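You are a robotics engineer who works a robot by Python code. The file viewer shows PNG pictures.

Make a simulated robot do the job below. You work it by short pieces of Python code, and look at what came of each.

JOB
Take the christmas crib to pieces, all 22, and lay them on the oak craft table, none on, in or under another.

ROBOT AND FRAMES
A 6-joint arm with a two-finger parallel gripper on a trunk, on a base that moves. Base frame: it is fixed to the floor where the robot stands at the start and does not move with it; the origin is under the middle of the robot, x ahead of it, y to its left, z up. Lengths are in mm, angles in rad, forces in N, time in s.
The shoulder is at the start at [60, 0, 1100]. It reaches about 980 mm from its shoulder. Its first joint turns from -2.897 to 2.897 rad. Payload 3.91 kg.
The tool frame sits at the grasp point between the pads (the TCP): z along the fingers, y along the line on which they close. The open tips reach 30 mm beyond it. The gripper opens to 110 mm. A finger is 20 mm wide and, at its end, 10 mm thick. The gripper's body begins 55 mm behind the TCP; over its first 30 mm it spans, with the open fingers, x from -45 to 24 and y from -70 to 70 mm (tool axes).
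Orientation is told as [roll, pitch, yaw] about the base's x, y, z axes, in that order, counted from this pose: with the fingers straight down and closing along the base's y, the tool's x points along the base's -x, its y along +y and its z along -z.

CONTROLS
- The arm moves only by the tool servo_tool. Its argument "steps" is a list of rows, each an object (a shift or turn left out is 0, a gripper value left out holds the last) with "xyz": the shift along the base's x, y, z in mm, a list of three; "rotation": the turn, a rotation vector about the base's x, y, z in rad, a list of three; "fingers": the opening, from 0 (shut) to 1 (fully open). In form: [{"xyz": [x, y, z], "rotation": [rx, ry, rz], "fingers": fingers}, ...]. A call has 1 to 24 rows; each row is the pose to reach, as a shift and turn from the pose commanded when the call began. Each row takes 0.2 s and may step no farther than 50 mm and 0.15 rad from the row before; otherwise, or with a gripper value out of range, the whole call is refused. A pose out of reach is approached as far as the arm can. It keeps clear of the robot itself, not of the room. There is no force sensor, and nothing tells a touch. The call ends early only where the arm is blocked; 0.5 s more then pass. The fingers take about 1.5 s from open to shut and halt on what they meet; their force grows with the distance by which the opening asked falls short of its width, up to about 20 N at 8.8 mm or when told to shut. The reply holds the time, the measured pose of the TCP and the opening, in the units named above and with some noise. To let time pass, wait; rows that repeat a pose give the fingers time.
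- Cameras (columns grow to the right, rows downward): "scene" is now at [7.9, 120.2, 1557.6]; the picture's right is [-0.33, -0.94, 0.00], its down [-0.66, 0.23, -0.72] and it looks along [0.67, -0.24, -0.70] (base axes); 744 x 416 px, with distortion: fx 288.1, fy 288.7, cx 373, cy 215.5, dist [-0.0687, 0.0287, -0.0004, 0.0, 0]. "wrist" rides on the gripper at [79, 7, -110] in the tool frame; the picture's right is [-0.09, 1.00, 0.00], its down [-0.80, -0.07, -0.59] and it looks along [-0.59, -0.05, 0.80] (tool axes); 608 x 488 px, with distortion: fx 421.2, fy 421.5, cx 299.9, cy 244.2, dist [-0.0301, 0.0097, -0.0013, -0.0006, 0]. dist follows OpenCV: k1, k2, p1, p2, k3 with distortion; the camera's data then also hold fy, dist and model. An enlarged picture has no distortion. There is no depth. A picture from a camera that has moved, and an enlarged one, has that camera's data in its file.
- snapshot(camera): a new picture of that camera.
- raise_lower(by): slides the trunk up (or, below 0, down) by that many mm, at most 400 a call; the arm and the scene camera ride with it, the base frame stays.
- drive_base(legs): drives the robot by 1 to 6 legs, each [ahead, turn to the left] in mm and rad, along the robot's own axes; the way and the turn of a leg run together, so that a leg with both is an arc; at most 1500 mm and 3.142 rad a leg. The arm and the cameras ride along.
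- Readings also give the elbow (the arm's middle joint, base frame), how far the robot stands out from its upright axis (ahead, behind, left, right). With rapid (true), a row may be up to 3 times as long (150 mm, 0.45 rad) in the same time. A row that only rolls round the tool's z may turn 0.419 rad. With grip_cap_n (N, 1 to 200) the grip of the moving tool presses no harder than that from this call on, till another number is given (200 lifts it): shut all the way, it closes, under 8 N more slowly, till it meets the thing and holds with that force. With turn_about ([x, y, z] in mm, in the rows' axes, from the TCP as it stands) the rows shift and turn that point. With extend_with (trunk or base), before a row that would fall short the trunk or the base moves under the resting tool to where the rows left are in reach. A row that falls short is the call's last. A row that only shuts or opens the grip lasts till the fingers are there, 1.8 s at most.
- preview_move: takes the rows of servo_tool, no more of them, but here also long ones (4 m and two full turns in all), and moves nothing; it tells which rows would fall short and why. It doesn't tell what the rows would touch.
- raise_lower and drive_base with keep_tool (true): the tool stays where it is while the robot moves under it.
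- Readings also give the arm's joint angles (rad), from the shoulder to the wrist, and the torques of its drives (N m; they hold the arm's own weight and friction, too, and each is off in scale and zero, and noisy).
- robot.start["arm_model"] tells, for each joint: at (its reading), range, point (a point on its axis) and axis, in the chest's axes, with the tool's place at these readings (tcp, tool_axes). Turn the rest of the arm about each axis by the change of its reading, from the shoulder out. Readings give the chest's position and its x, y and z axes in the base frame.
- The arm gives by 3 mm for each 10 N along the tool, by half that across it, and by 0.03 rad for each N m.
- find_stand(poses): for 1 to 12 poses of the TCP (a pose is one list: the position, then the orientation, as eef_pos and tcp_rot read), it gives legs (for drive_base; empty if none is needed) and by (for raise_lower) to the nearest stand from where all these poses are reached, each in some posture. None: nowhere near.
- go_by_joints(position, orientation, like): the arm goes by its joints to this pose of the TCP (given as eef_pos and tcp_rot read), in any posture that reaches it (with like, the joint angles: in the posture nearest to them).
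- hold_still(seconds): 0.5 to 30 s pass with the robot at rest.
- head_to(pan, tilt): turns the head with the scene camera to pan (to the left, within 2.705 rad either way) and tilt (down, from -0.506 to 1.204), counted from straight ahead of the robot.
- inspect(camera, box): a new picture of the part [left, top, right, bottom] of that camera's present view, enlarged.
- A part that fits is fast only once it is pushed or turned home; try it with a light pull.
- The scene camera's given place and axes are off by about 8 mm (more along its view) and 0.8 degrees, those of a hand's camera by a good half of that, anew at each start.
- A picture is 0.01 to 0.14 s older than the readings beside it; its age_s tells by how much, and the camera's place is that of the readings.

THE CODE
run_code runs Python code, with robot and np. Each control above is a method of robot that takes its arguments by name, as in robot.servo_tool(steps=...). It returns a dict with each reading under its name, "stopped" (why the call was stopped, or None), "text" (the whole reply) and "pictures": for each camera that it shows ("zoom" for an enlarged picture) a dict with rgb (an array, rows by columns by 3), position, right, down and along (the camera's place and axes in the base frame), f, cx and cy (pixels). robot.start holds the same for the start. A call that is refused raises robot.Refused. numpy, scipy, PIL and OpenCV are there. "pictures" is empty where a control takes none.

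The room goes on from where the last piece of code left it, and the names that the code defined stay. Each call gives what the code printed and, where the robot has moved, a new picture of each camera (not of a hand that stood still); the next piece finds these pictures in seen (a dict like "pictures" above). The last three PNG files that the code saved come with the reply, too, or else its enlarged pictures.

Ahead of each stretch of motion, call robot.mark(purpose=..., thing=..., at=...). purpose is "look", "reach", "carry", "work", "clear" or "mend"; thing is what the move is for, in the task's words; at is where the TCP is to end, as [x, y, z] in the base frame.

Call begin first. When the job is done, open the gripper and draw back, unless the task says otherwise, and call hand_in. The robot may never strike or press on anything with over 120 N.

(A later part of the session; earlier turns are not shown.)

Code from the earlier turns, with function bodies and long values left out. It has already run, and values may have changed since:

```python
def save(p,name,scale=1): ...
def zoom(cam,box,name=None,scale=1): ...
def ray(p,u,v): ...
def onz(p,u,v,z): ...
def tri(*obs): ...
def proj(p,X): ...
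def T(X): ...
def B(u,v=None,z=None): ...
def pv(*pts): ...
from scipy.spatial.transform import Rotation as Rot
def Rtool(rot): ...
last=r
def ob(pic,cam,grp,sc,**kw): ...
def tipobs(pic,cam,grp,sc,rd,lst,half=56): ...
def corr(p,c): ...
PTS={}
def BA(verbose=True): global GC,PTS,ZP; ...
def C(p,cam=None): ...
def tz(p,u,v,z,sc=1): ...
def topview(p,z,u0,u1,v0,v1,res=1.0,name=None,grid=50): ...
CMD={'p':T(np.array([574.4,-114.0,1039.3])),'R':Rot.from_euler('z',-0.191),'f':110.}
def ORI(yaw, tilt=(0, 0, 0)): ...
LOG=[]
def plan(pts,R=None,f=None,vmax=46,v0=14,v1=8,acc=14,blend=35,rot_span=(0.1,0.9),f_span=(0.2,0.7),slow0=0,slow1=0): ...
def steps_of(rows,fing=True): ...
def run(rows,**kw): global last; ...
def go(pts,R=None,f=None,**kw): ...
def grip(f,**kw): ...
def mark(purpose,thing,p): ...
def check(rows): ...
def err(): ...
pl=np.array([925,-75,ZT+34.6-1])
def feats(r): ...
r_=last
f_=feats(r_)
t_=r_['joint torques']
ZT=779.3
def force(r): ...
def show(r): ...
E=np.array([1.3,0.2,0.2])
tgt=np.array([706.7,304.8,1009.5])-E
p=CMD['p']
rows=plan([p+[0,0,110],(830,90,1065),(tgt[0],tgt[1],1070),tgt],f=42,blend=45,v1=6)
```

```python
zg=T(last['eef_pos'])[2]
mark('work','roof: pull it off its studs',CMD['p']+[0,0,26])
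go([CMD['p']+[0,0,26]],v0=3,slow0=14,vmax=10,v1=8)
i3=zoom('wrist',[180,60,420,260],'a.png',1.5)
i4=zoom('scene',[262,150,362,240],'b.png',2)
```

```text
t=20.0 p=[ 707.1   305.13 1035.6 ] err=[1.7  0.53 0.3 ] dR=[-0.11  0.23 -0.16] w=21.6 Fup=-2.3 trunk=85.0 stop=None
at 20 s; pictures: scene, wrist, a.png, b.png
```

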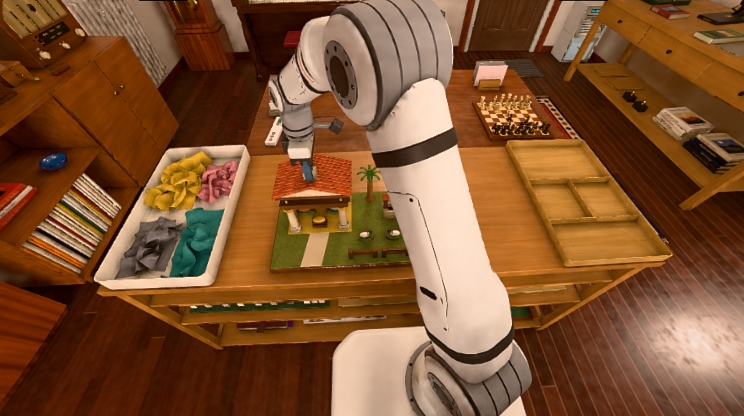

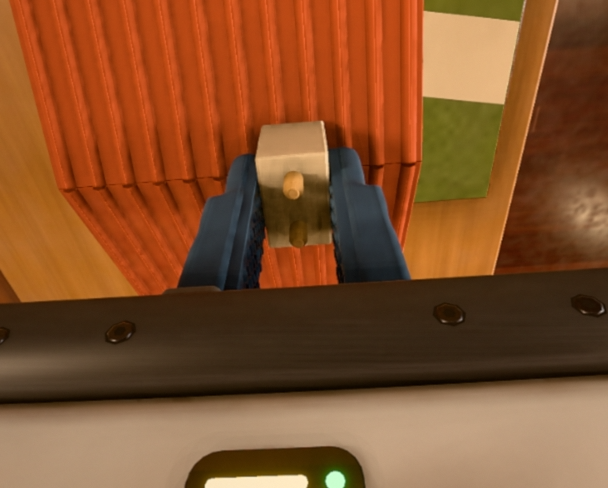

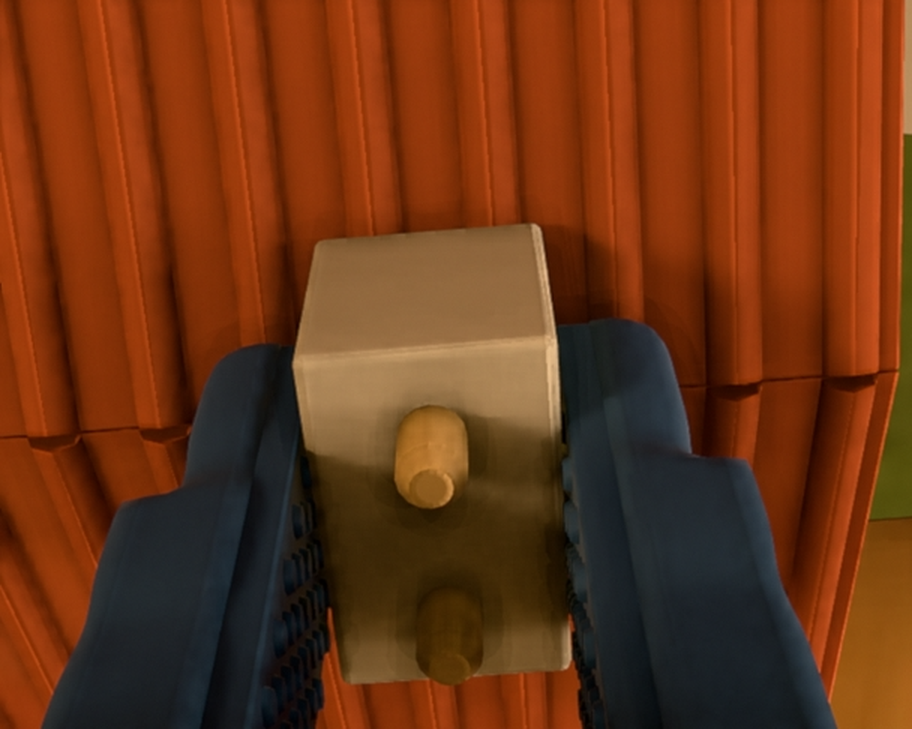

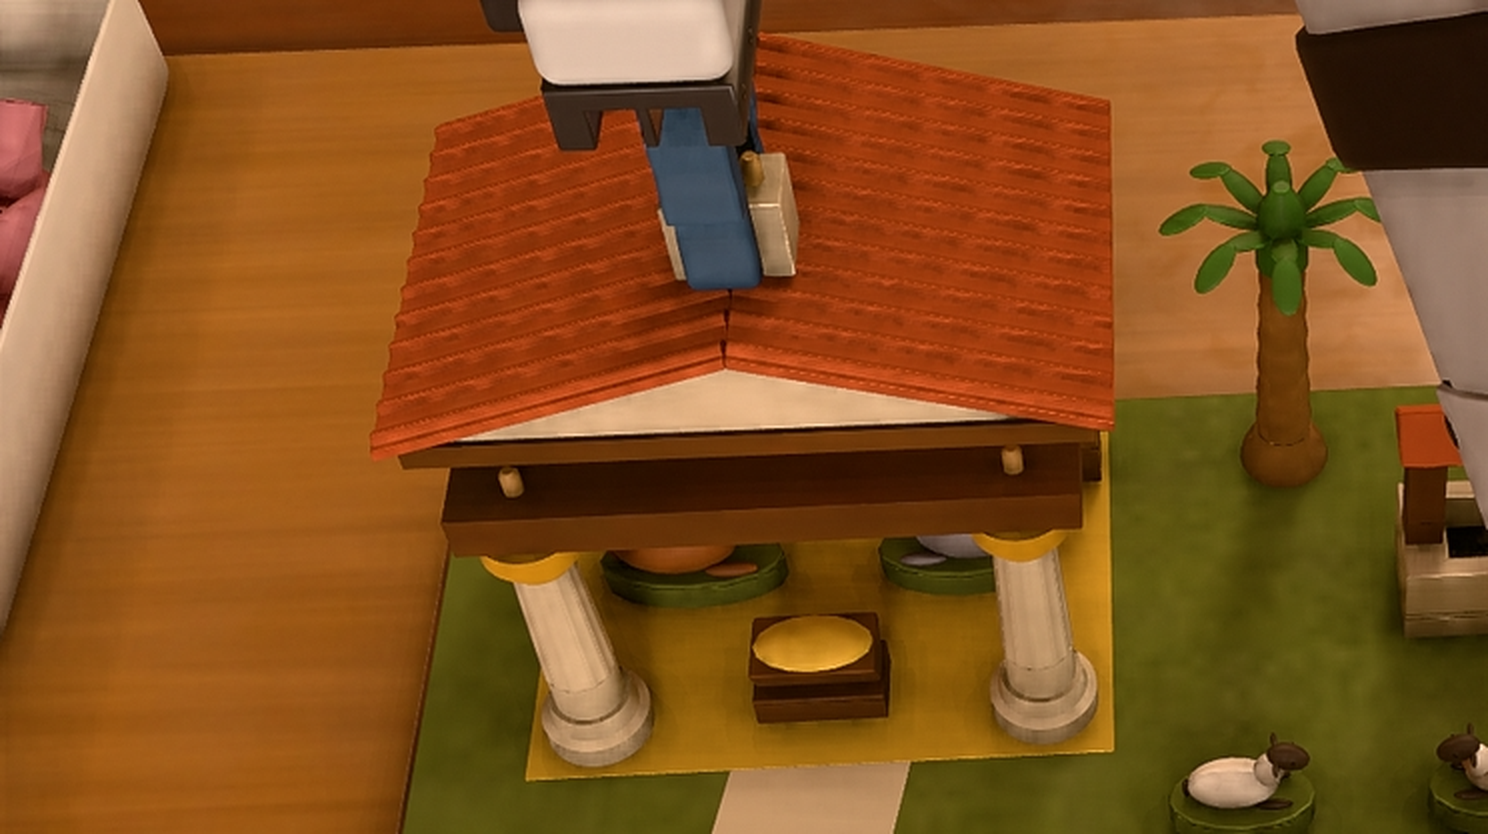

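```python
ZPL=805.9
j1=zoom('scene',[278,195,358,238],'a.png',2)
def tu(p,u_,v_,U,sc=1):
    o,d=ray(C(p),(u_+.5)/sc-.5,(v_+.5)/sc-.5);o=T(o);d=T(d);return o+d*(U-o[0])/d[0]
def tv(p,u_,v_,V,sc=1):
    o,d=ray(C(p),(u_+.5)/sc-.5,(v_+.5)/sc-.5);o=T(o);d=T(d);return o+d*(V-o[1])/d[1]
print('col base front',tz(i4,600,766,ZPL,2),tz(i4,1046,743,ZPL,2))
for z in (814,818): print('sides',tz(i4,541,715,z,2),tz(i4,653,705,z,2),tz(i4,991,697,z,2),tz(i4,1098,690,z,2))
for U in (674,677,680): print(U,'pegs',tu(i4,513,491,U,2),tu(i4,1013,467,U,2),'front top',tu(i4,442,522,U-11,2),tu(i4,1081,492,U-11,2),tu(i4,452,556,U-11,2))
```

```text
col base front [661.99 379.21 805.9 ] [663.04 230.08 805.9 ]
sides [678.26 398.88 814.  ] [680.3 361.7 814. ] [677.31 248.04 814.  ] [678.21 211.94 814.  ]
sides [675.41 397.62 818.  ] [677.44 360.64 818.  ] [674.46 247.61 818.  ] [675.36 211.71 818.  ]
674 pegs [674.   378.67 935.7 ] [674.   229.61 937.03] front top [663.   398.06 935.9 ] [663.   209.26 937.19] [663.   399.27 919.73]
677 pegs [677.   379.88 932.16] [677.   229.96 933.5 ] front top [666.   399.42 932.28] [666.   209.5  933.59] [666.   400.64 916.02]
680 pegs [680.   381.1  928.62] [680.   230.31 929.97] front top [669.   400.78 928.67] [669.   209.74 929.98] [669.   402.01 912.31]
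at 20 s; pictures: a.png
```

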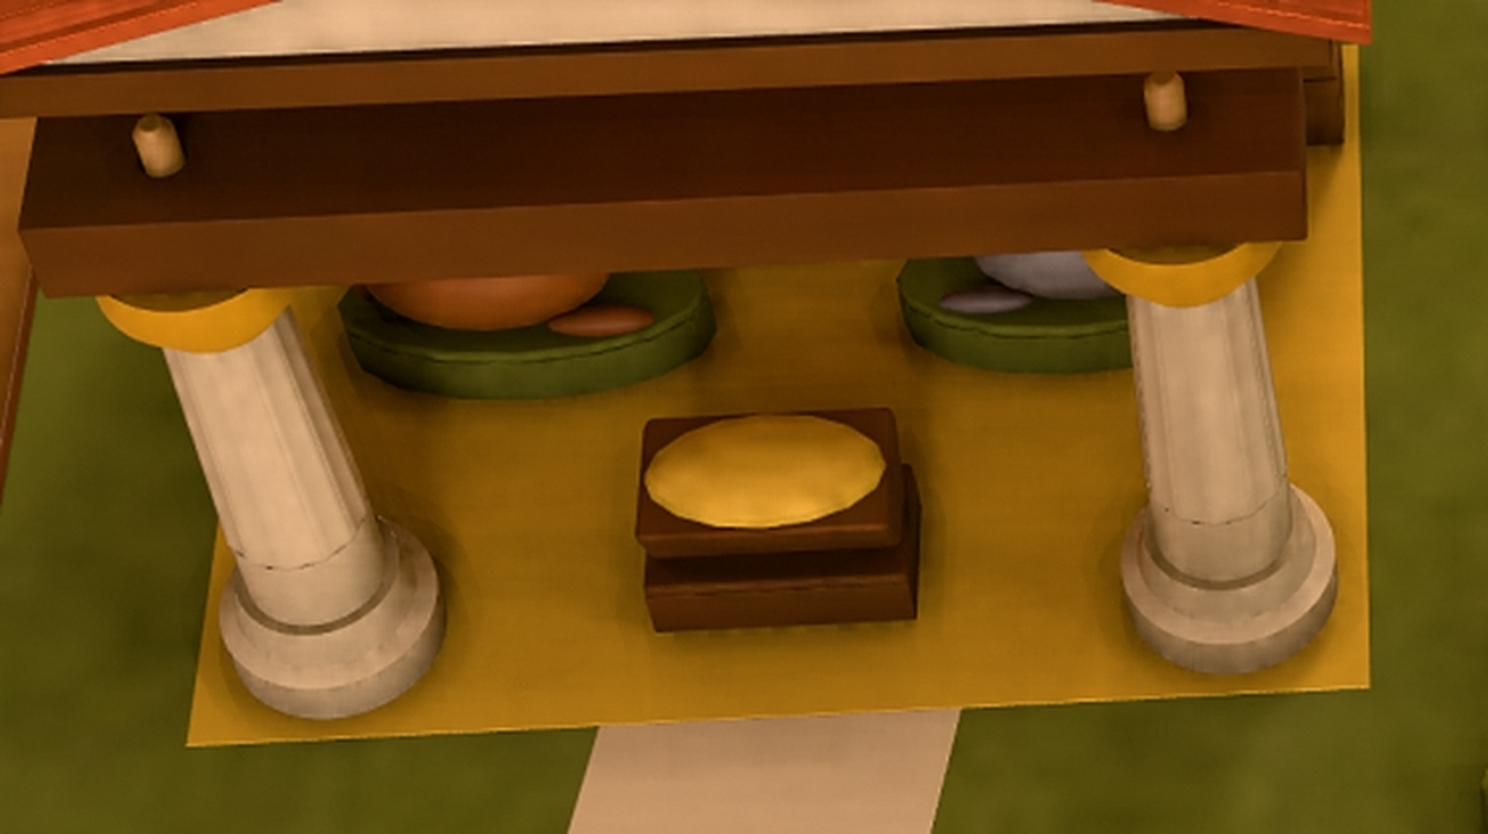

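```python
sc=seen['scene']
print('tray edge',tz(sc,507,150,ZT),tz(sc,535,207,ZT),tz(sc,561,265,ZT))
pl=np.array([845,-275,ZT+79.3-0.8])
p=CMD['p']
rows=plan([(p[0]+10,p[1]-30,1068),(790,-30,1068),(845,-275,975),pl],blend=70,v0=10,acc=10,vmax=42,v1=4,slow1=6)
check(rows)
mark('carry','roof',pl)
run(rows)
k1=zoom('scene',[265,150,362,240],'a.png',2)
```

```text
tray edge [1040.23 -430.35  779.3 ] [ 740.99 -427.03  779.3 ] [ 517.3  -419.11  779.3 ]
22 every row is in reach
t=24.8 p=[ 846.19 -273.    856.9 ] err=[ 1.19  2.   -0.9 ] dR=[-0.06 -0.11 -0.16] w=21.6 Fup=-1.8 trunk=85.0 stop=None
at 25 s; pictures: scene, wrist, a.png
```

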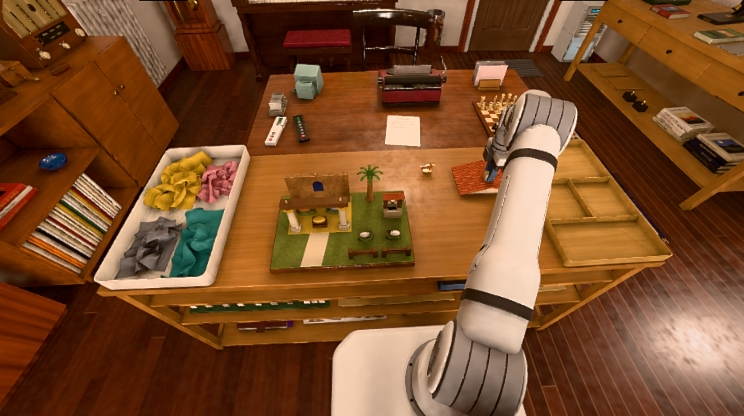

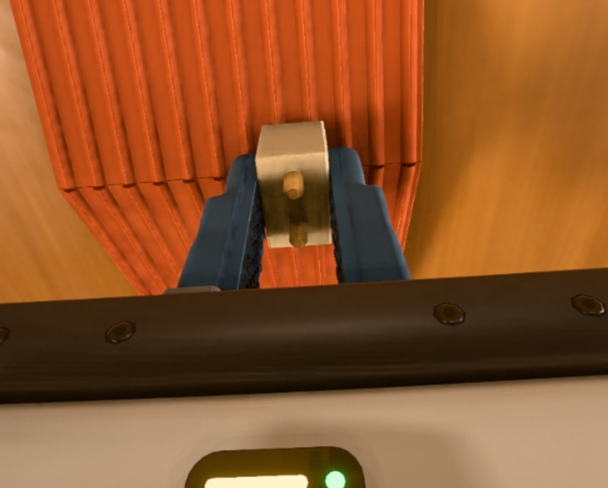

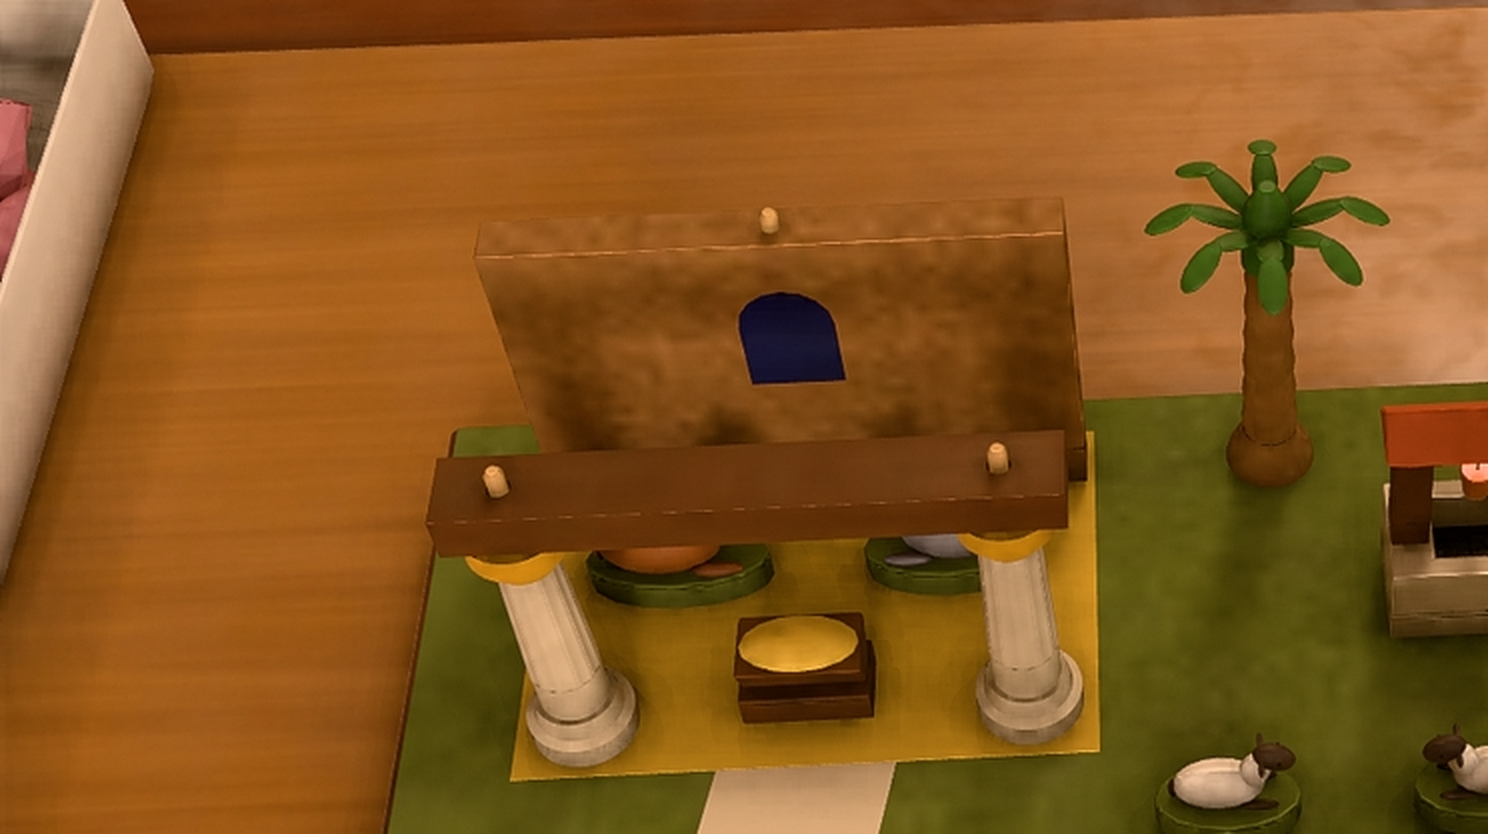

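```python
def touchdown(step=2.0,n=4,thr=1.8):
    for i in range(n):
        if force(last)>thr: return True
        run([(CMD['p']+[0,0,-step],CMD['R'],CMD['f'])])
    return force(last)>thr
print(touchdown())
k2=zoom('scene',[440,140,520,205],'a.png',1.5)
for n,(u,v) in dict(beamFL=(427,523),beamFR=(1066,494),beamBR=(1065,430),beamBL=(437,459),wallFL=(475,259),wallFR=(1064,234),wallBR=(1061,198),wallBL=(481,223)).items(): print(n,tz(k1,u,v,929.3,2))
print('wall foot',tz(k1,1087,480,ZPL,2))
```

```text
t=25.2 p=[ 846.63 -273.73  855.7 ] err=[ 1.63  1.27 -0.1 ] dR=[-0.06  0.   -0.16] w=21.6 Fup=-1.1 trunk=85.0 stop=None
t=25.7 p=[ 846.05 -273.34  855.6 ] err=[1.05 1.66 1.8 ] dR=[-0.06 -0.11 -0.16] w=21.6 Fup=3.5 trunk=85.0 stop=None
True
beamFL [668.17 400.52 929.3 ]
beamFR [668.85 209.99 929.3 ]
beamBR [694.36 210.22 929.3 ]
beamBL [693.25 401.04 929.3 ]
wallFL [778.08 400.65 929.3 ]
wallFR [778.92 210.31 929.3 ]
wallBR [795.67 211.26 929.3 ]
wallBL [794.52 400.84 929.3 ]
wall foot [777.5  210.59 805.9 ]
at 26 s; pictures: scene, wrist, a.png
```

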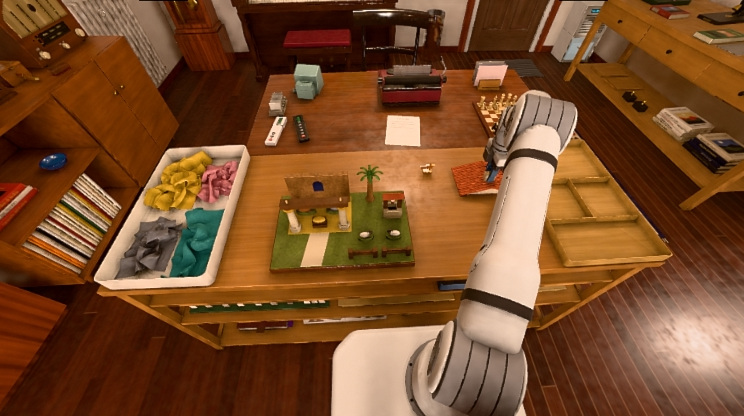

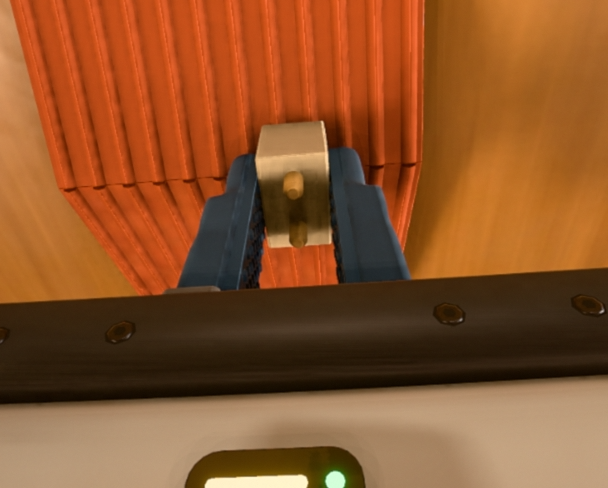

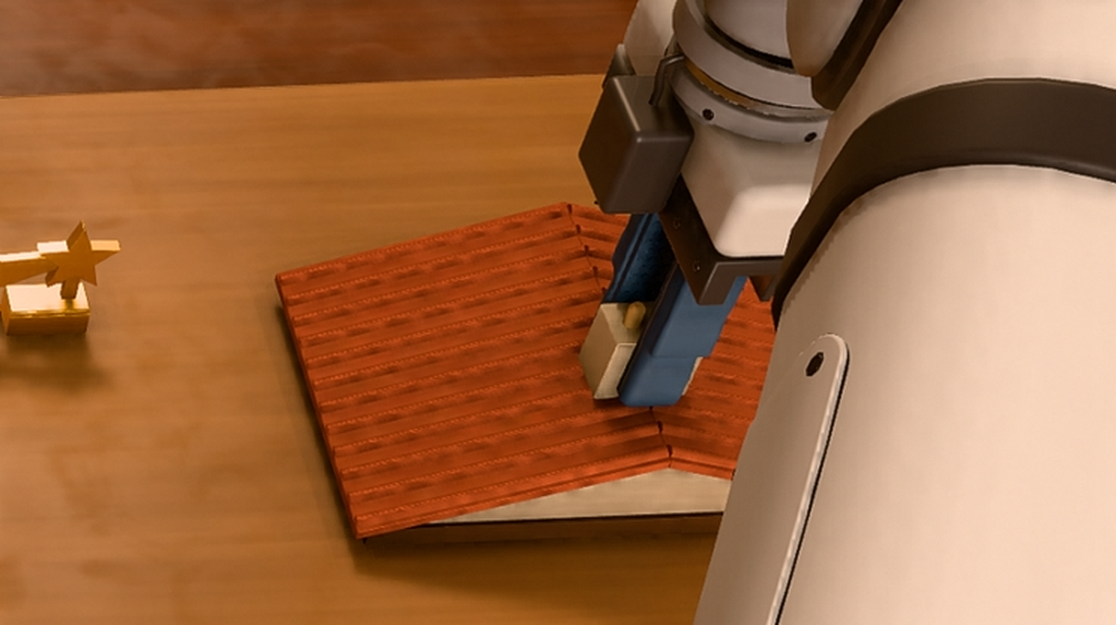

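```python
E=np.array([1.3,0.8,-0.4])
mark('clear','roof',CMD['p']+[0,0,70])
grip(46)
tgt=np.array([680,305.3,948])-E
p=CMD['p']
rows=plan([p+[0,0,95],(735,70,1005),(tgt[0],tgt[1],1005),tgt],f=48,blend=45,v1=6)
check(rows)
mark('reach','beam',tgt)
run(rows)
l1=zoom('wrist',[150,0,450,280],'a.png',2)
```

```text
t=26.4 p=[ 845.62 -272.7   853.4 ] err=[ 0.62  2.3  -0.4 ] dR=[-0.06  0.   -0.16] w=45.5 Fup=2.6 trunk=85.0 stop=None
18 every row is in reach
t=30.6 p=[679.48 305.22 947.8 ] err=[ 0.78  0.72 -0.6 ] dR=[-0.34 -0.17 -0.1 ] w=47.6 Fup=0.6 trunk=85.0 stop=None
at 31 s; pictures: scene, wrist, a.png
```

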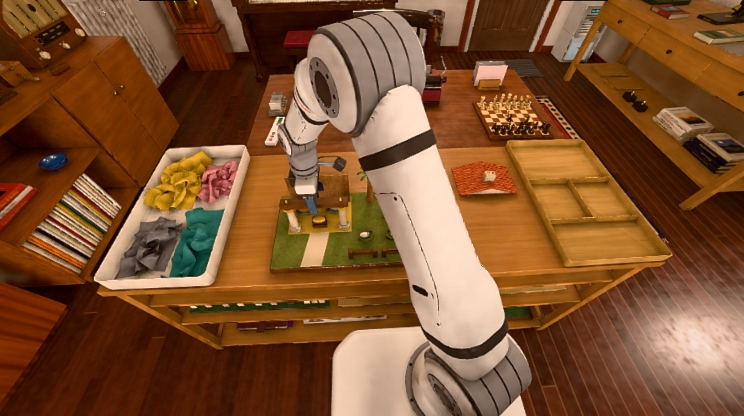

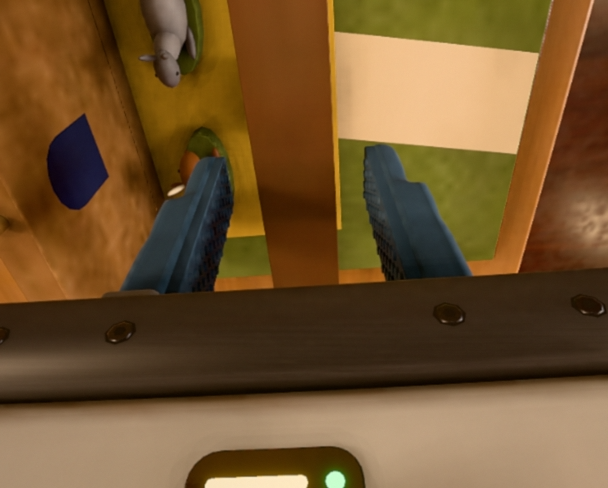

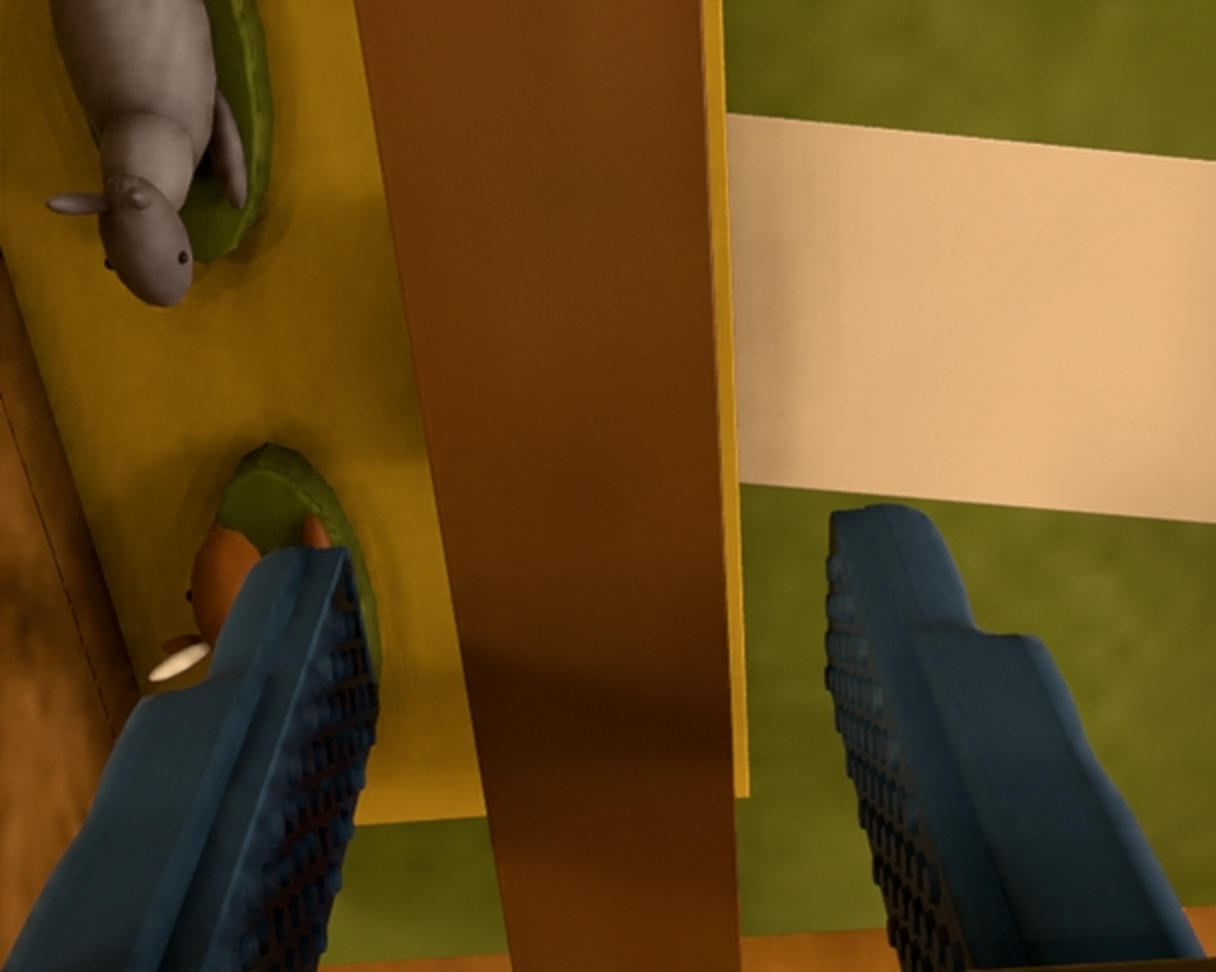

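```python
print(tz(l1,356,0,931,2),tz(l1,703,0,931,2),tz(l1,510,965,931,2),tz(l1,741,965,931,2))
ob(l1,'w','w5',2,yFL=(749,797),pathL=(739,483),pathR=(727,114))
grip(0); zg=T(last['eef_pos'])[2]
mark('work','beam: pull it off its studs',CMD['p']+[0,0,26])
go([CMD['p']+[0,0,26]],v0=3.5,slow0=12,vmax=12,v1=8)
l2=zoom('scene',[272,175,362,240],'a.png',2)
```

```text
[691.56 245.69 931.  ] [665.62 247.82 931.  ] [691.57 341.1  931.  ] [665.42 343.23 931.  ]
t=31.5 p=[679.84 305.49 948.  ] err=[ 1.14  0.99 -0.4 ] dR=[-0.06 -0.06  0.01] w=25.2 Fup=-0.8 trunk=85.0 stop=None
t=32.9 p=[677.57 304.04 973.9 ] err=[-1.13 -0.46 -0.5 ] dR=[-0.06 -0.06  0.01] w=25.2 Fup=-0.9 trunk=85.0 stop=None
at 33 s; pictures: scene, wrist, a.png
```

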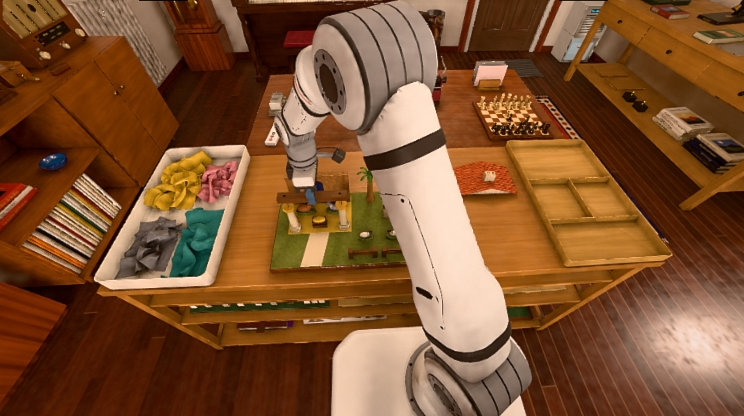

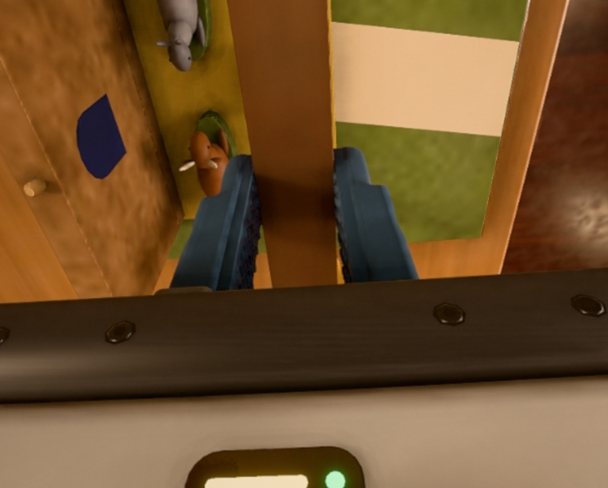

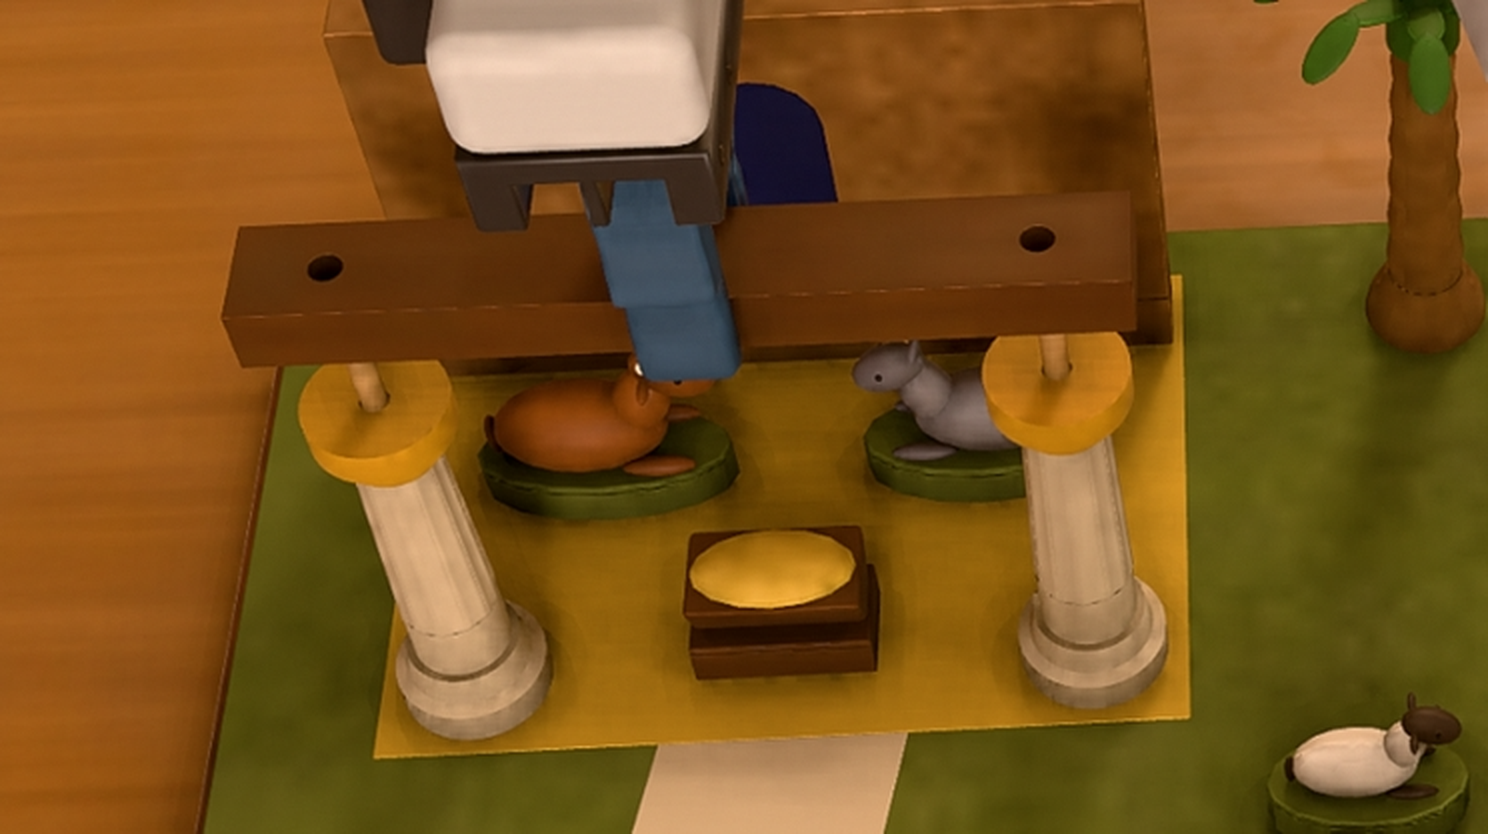

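```python
for U in (678,680): print('capitals top',tu(l2,373,403,U,2),tu(l2,1056,372,U,2))
off=zg-915
pl=np.array([930,120,ZT+off-1.5])
p=CMD['p']
rows=plan([(p[0],p[1],1012),(900,150,1012),(930,120,930),pl],blend=45,v0=10,acc=12,vmax=44,v1=4,slow1=5)
check(rows)
mark('carry','beam',pl)
run(rows)
print(touchdown())
l3=zoom('scene',[272,170,362,240],'a.png',2)
```

```text
capitals top [678.   380.42 915.46] [678.   230.28 916.09]
capitals top [680.   381.23 913.04] [680.   230.52 913.68]
16 every row is in reach
t=36.6 p=[929.53 120.72 810.8 ] err=[-0.47  0.72  0.  ] dR=[-0.06 -0.06  0.01] w=25.2 Fup=3.0 trunk=85.0 stop=None
True
at 37 s; pictures: scene, wrist, a.png
```

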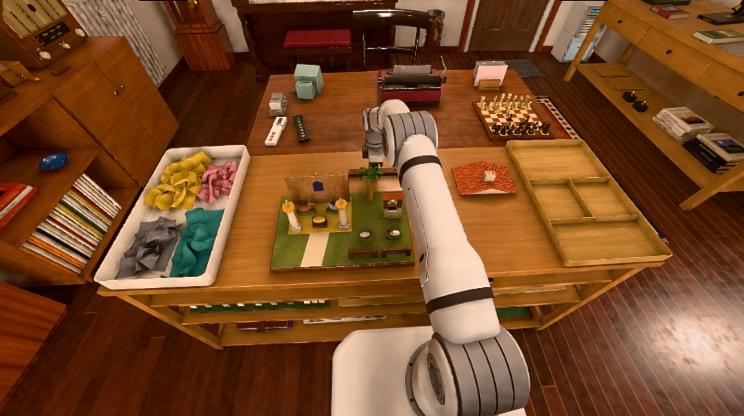

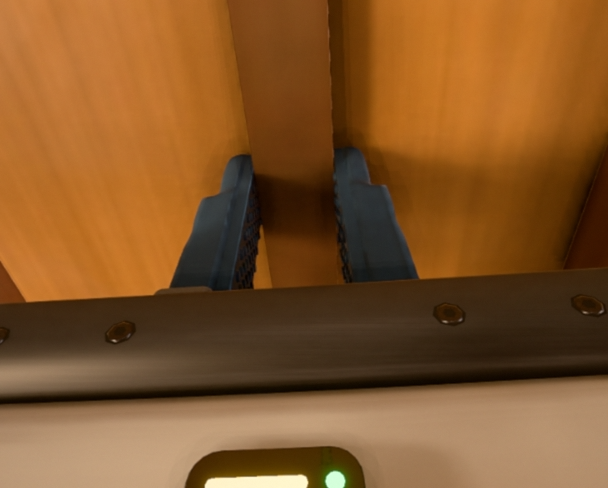

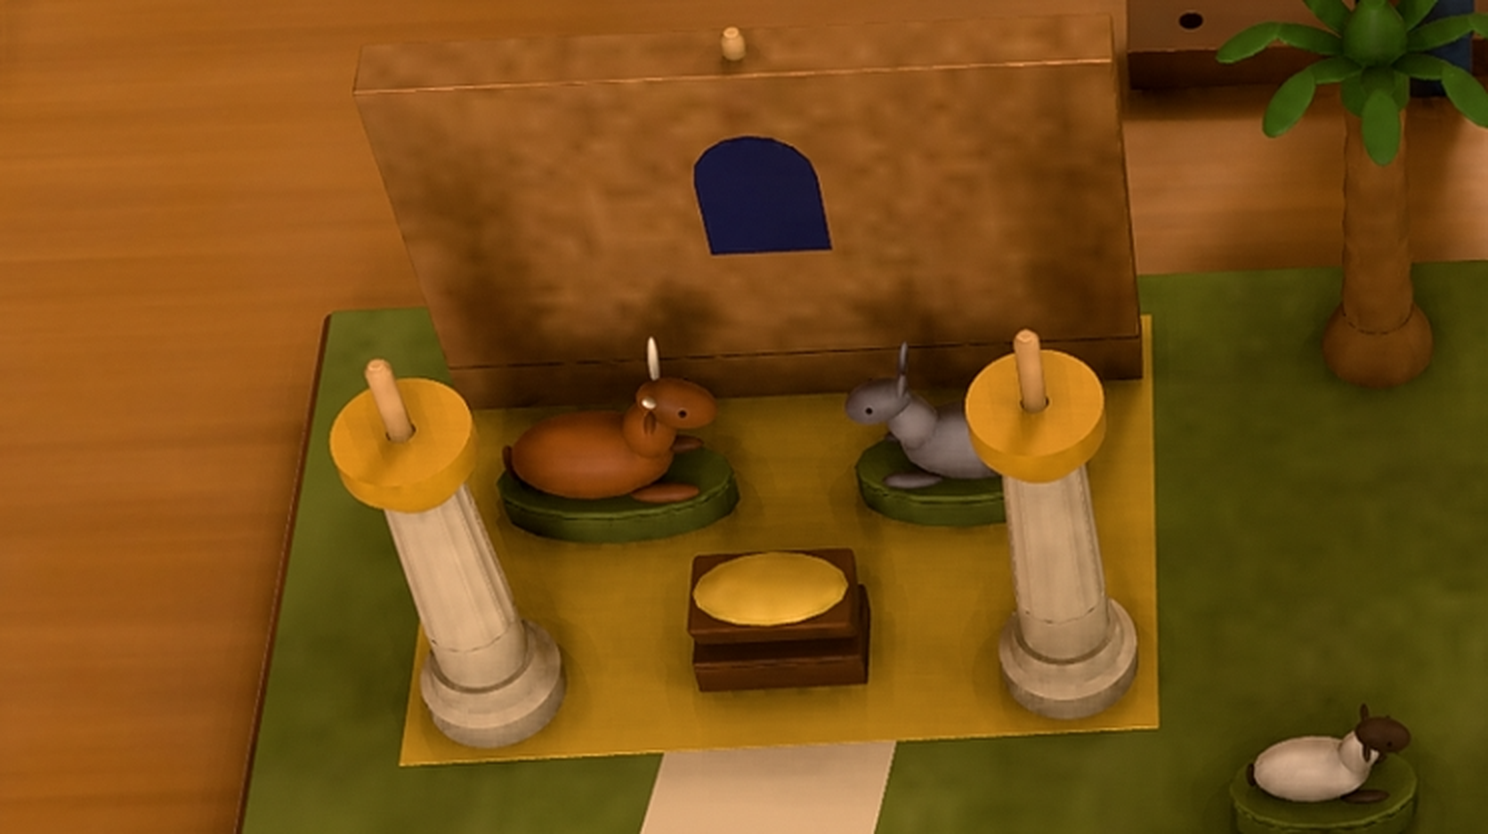

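```python
E=np.array([0.5,0.6,-0.4])
mark('clear','beam',CMD['p']+[0,0,70])
grip(44)
tgt=np.array([784.0,305.6,930])-E
p=CMD['p']
rows=plan([p+[0,0,120],(860,230,995),(tgt[0],tgt[1],995),tgt],f=40,blend=40,v1=6)
check(rows)
mark('reach','back wall',tgt)
run(rows)
m1=zoom('wrist',[150,0,450,280],'a.png',2)
```

```text
t=37.3 p=[930.96 120.69 809.9 ] err=[ 0.96  0.69 -0.9 ] dR=[-0.06 -0.17  0.01] w=43.9 Fup=2.4 trunk=85.0 stop=None
12 every row is in reach
t=40.3 p=[784.11 304.98 929.3 ] err=[ 0.61 -0.02 -1.1 ] dR=[ 0.17 -0.23 -0.28] w=39.7 Fup=0.2 trunk=85.0 stop=None
at 40 s; pictures: scene, wrist, a.png
```

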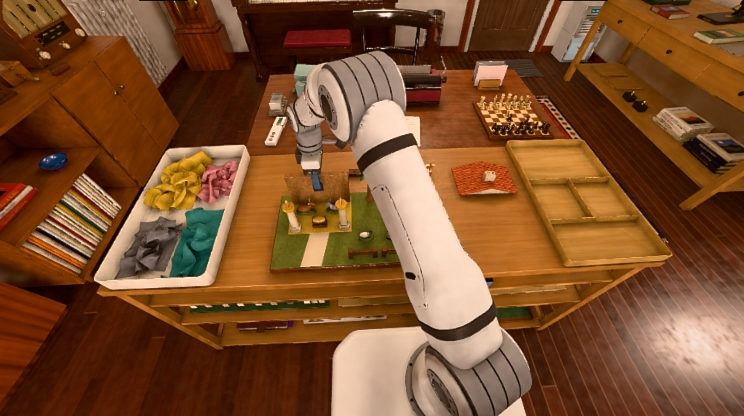

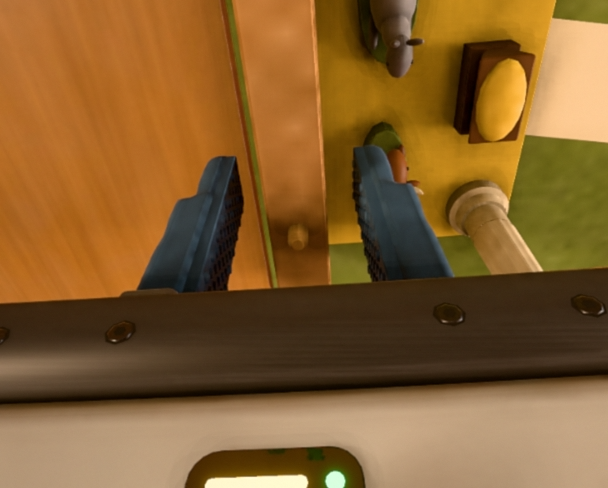

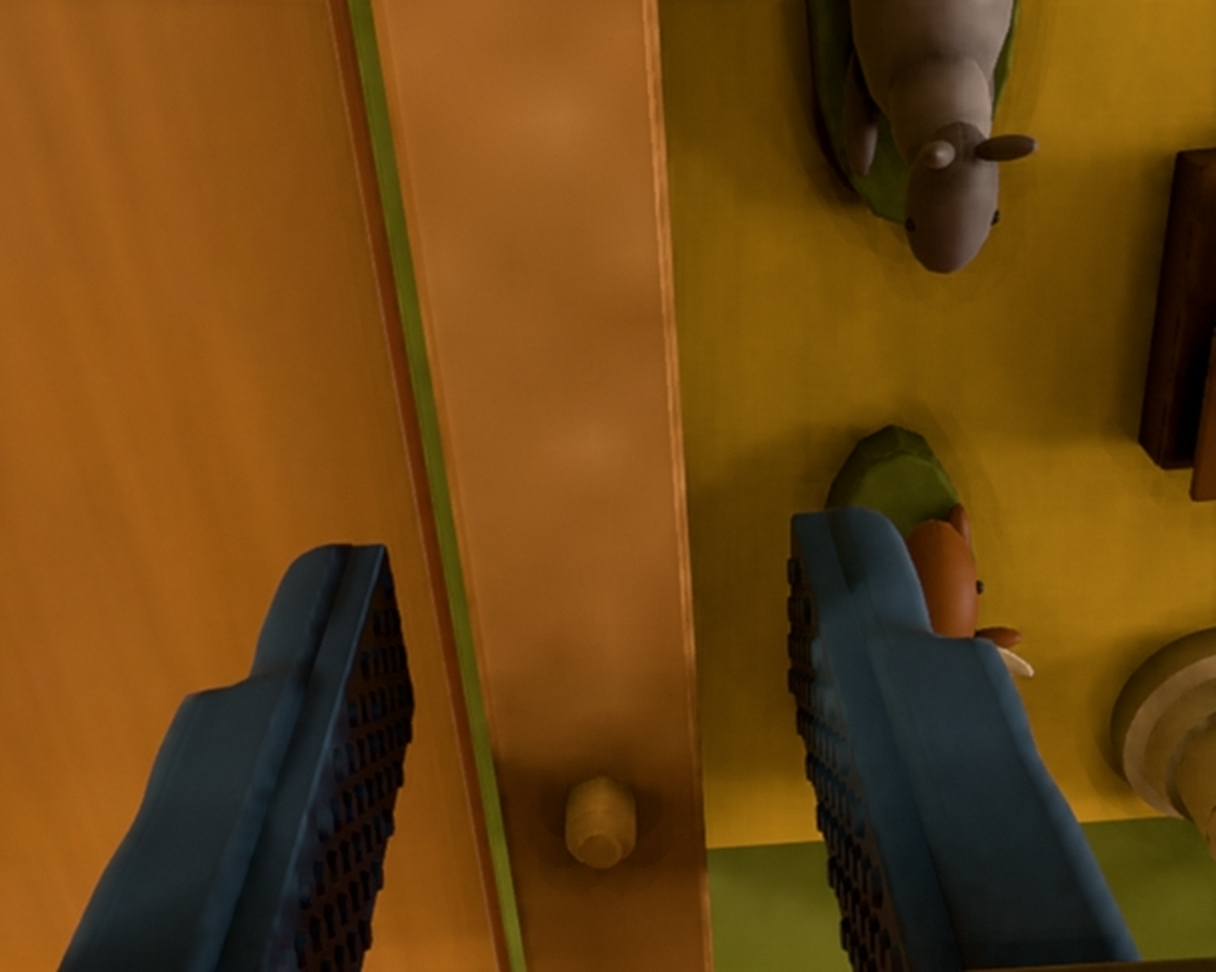

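```python
print(tz(m1,372,0,932.2,2),tz(m1,658,0,932.2,2),tz(m1,525,965,932.2,2),tz(m1,712,965,932.2,2),'peg',tz(m1,601,812,932.2,2))
m2=zoom('wrist',[340,0,580,260],'b.png',2)
grip(0); zg=T(last['eef_pos'])[2]
mark('work','back wall: pull it off its studs',CMD['p']+[0,0,30])
go([CMD['p']+[0,0,30]],v0=3.5,slow0=12,vmax=14,v1=8)
m3=zoom('scene',[272,160,362,240],'a.png',2)
```

```text
[794.57 243.73 932.2 ] [776.64 245.24 932.2 ] [794.5  324.48 932.2 ] [776.6  325.94 932.2 ] peg [785.66 307.18 932.2 ]
t=41.3 p=[784.   305.05 929.2 ] err=[ 0.5   0.05 -1.2 ] dR=[ 0.23 -0.   -0.16] w=17.7 Fup=-1.3 trunk=85.0 stop=None
t=42.9 p=[783.52 306.49 960.7 ] err=[0.02 1.49 0.3 ] dR=[ 0.23 -0.11 -0.16] w=17.7 Fup=-0.7 trunk=85.0 stop=None
at 43 s; pictures: scene, wrist, b.png, a.png
```

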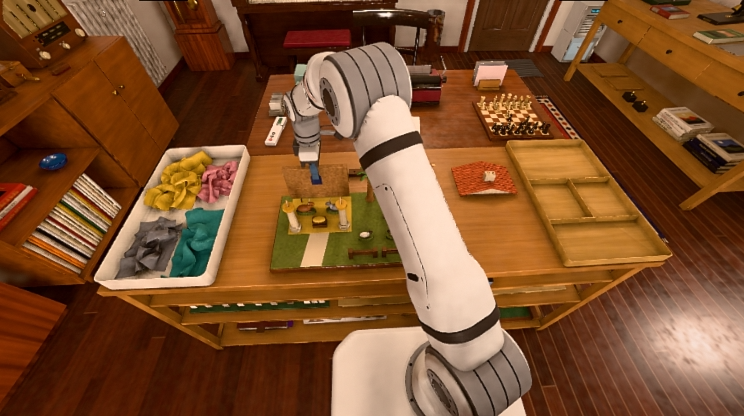

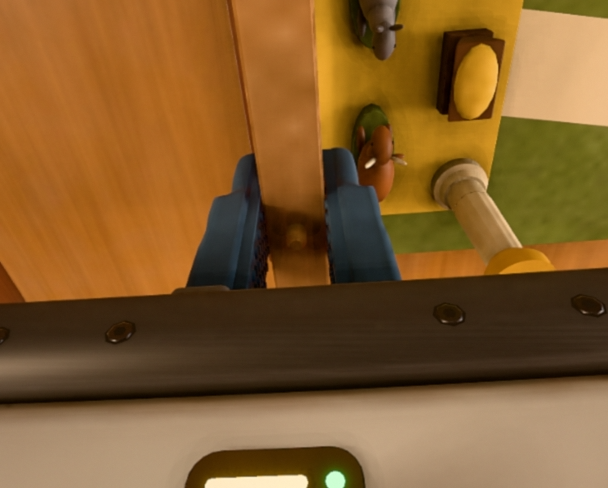

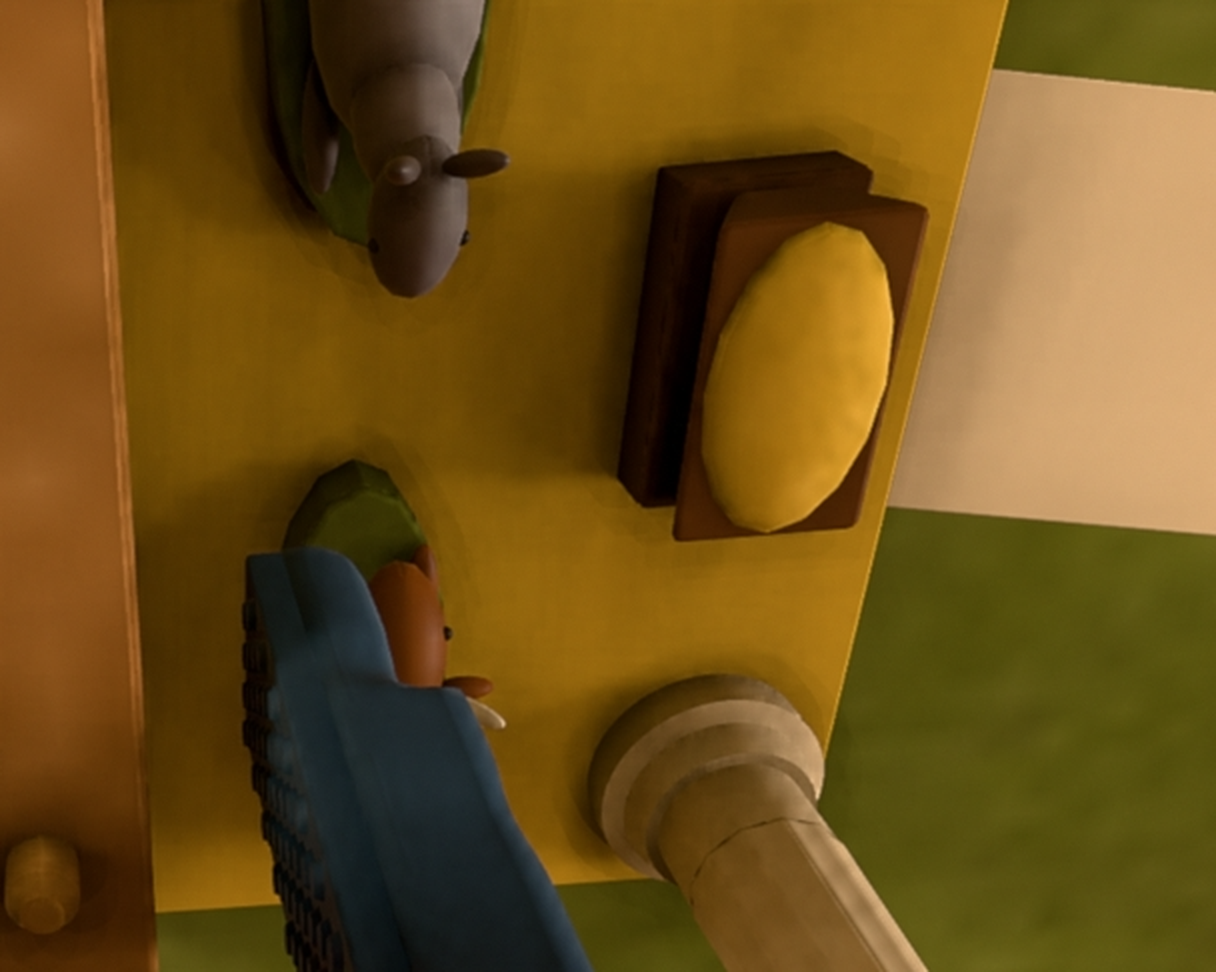

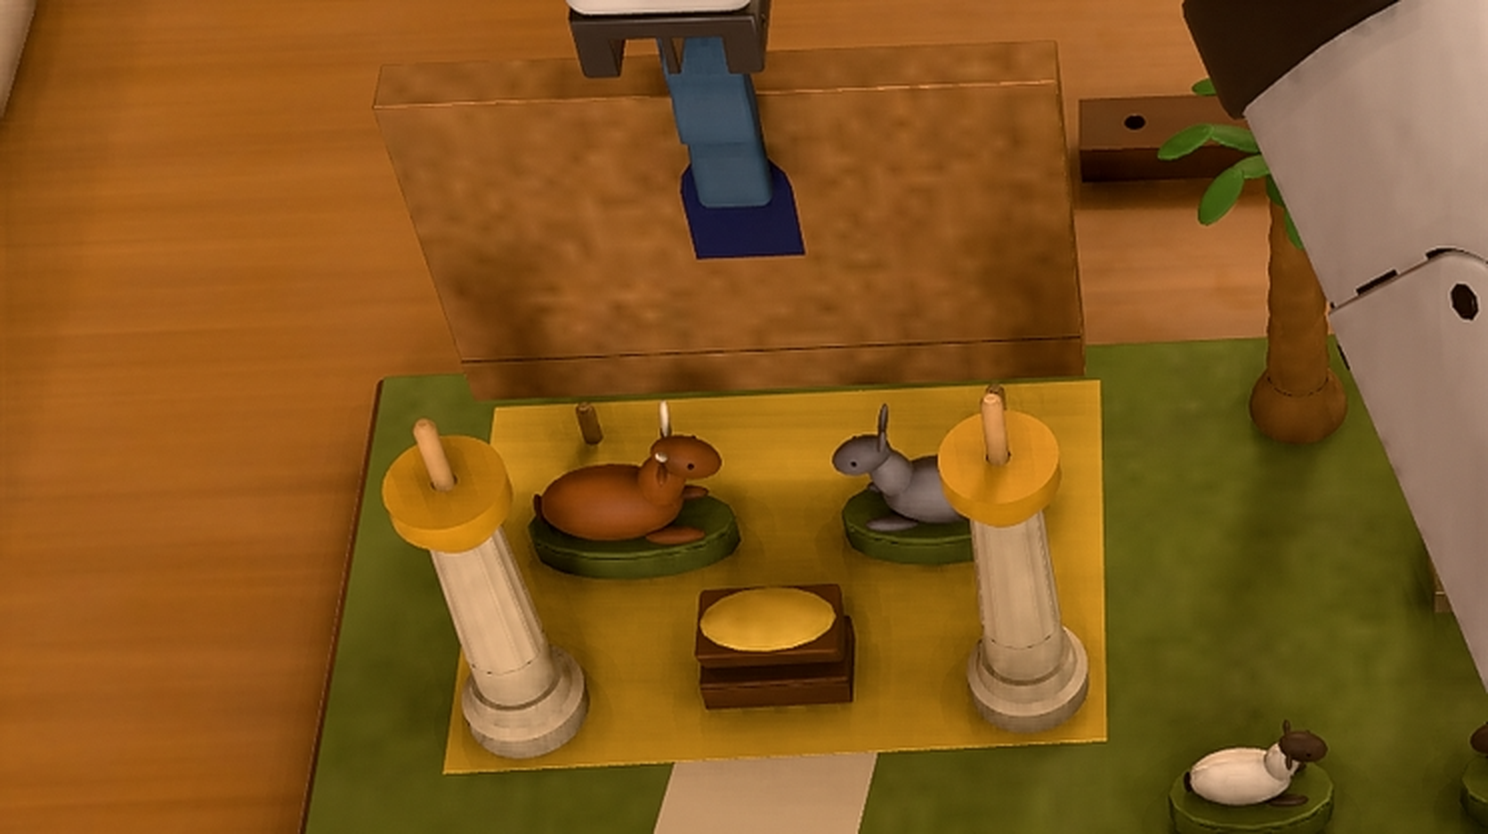

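```python
print('yFR',tz(m3,1106,740,ZPL,2),T(PTS['yFR']),'yFL',tz(m3,444,773,ZPL,2),T(PTS['yFL']))
m4=zoom('wrist',[330,0,570,275],'b.png',2)
off=zg-ZPL
pl=np.array([880,340,ZT+off-0.8])
p=CMD['p']
rows=plan([(pl[0],pl[1],p[2]+2),pl],blend=30,v0=8,acc=8,vmax=30,v1=4,slow1=5)
check(rows)
mark('carry','back wall',pl)
run(rows)
print(touchdown(1.5))
m5=zoom('scene',[272,160,362,240],'a.png',2)
```

```text
yFR [658.81 207.5  805.9 ] [658.41 207.33 805.89] yFL [657.88 403.33 805.9 ] [657.45 403.42 805.95]
9 every row is in reach
t=45.3 p=[880.36 340.9  902.5 ] err=[0.36 0.9  0.7 ] dR=[ 0.23 -0.   -0.16] w=17.7 Fup=-1.2 trunk=85.0 stop=None
t=45.6 p=[880.48 341.33 901.1 ] err=[0.48 1.33 0.8 ] dR=[ 0.23 -0.   -0.16] w=17.7 Fup=-0.8 trunk=85.0 stop=None
t=46.0 p=[879.99 341.23 901.1 ] err=[-0.01  1.23  2.3 ] dR=[ 0.23 -0.23 -0.05] w=17.7 Fup=3.1 trunk=85.0 stop=None
True
at 46 s; pictures: scene, wrist, b.png, a.png
```

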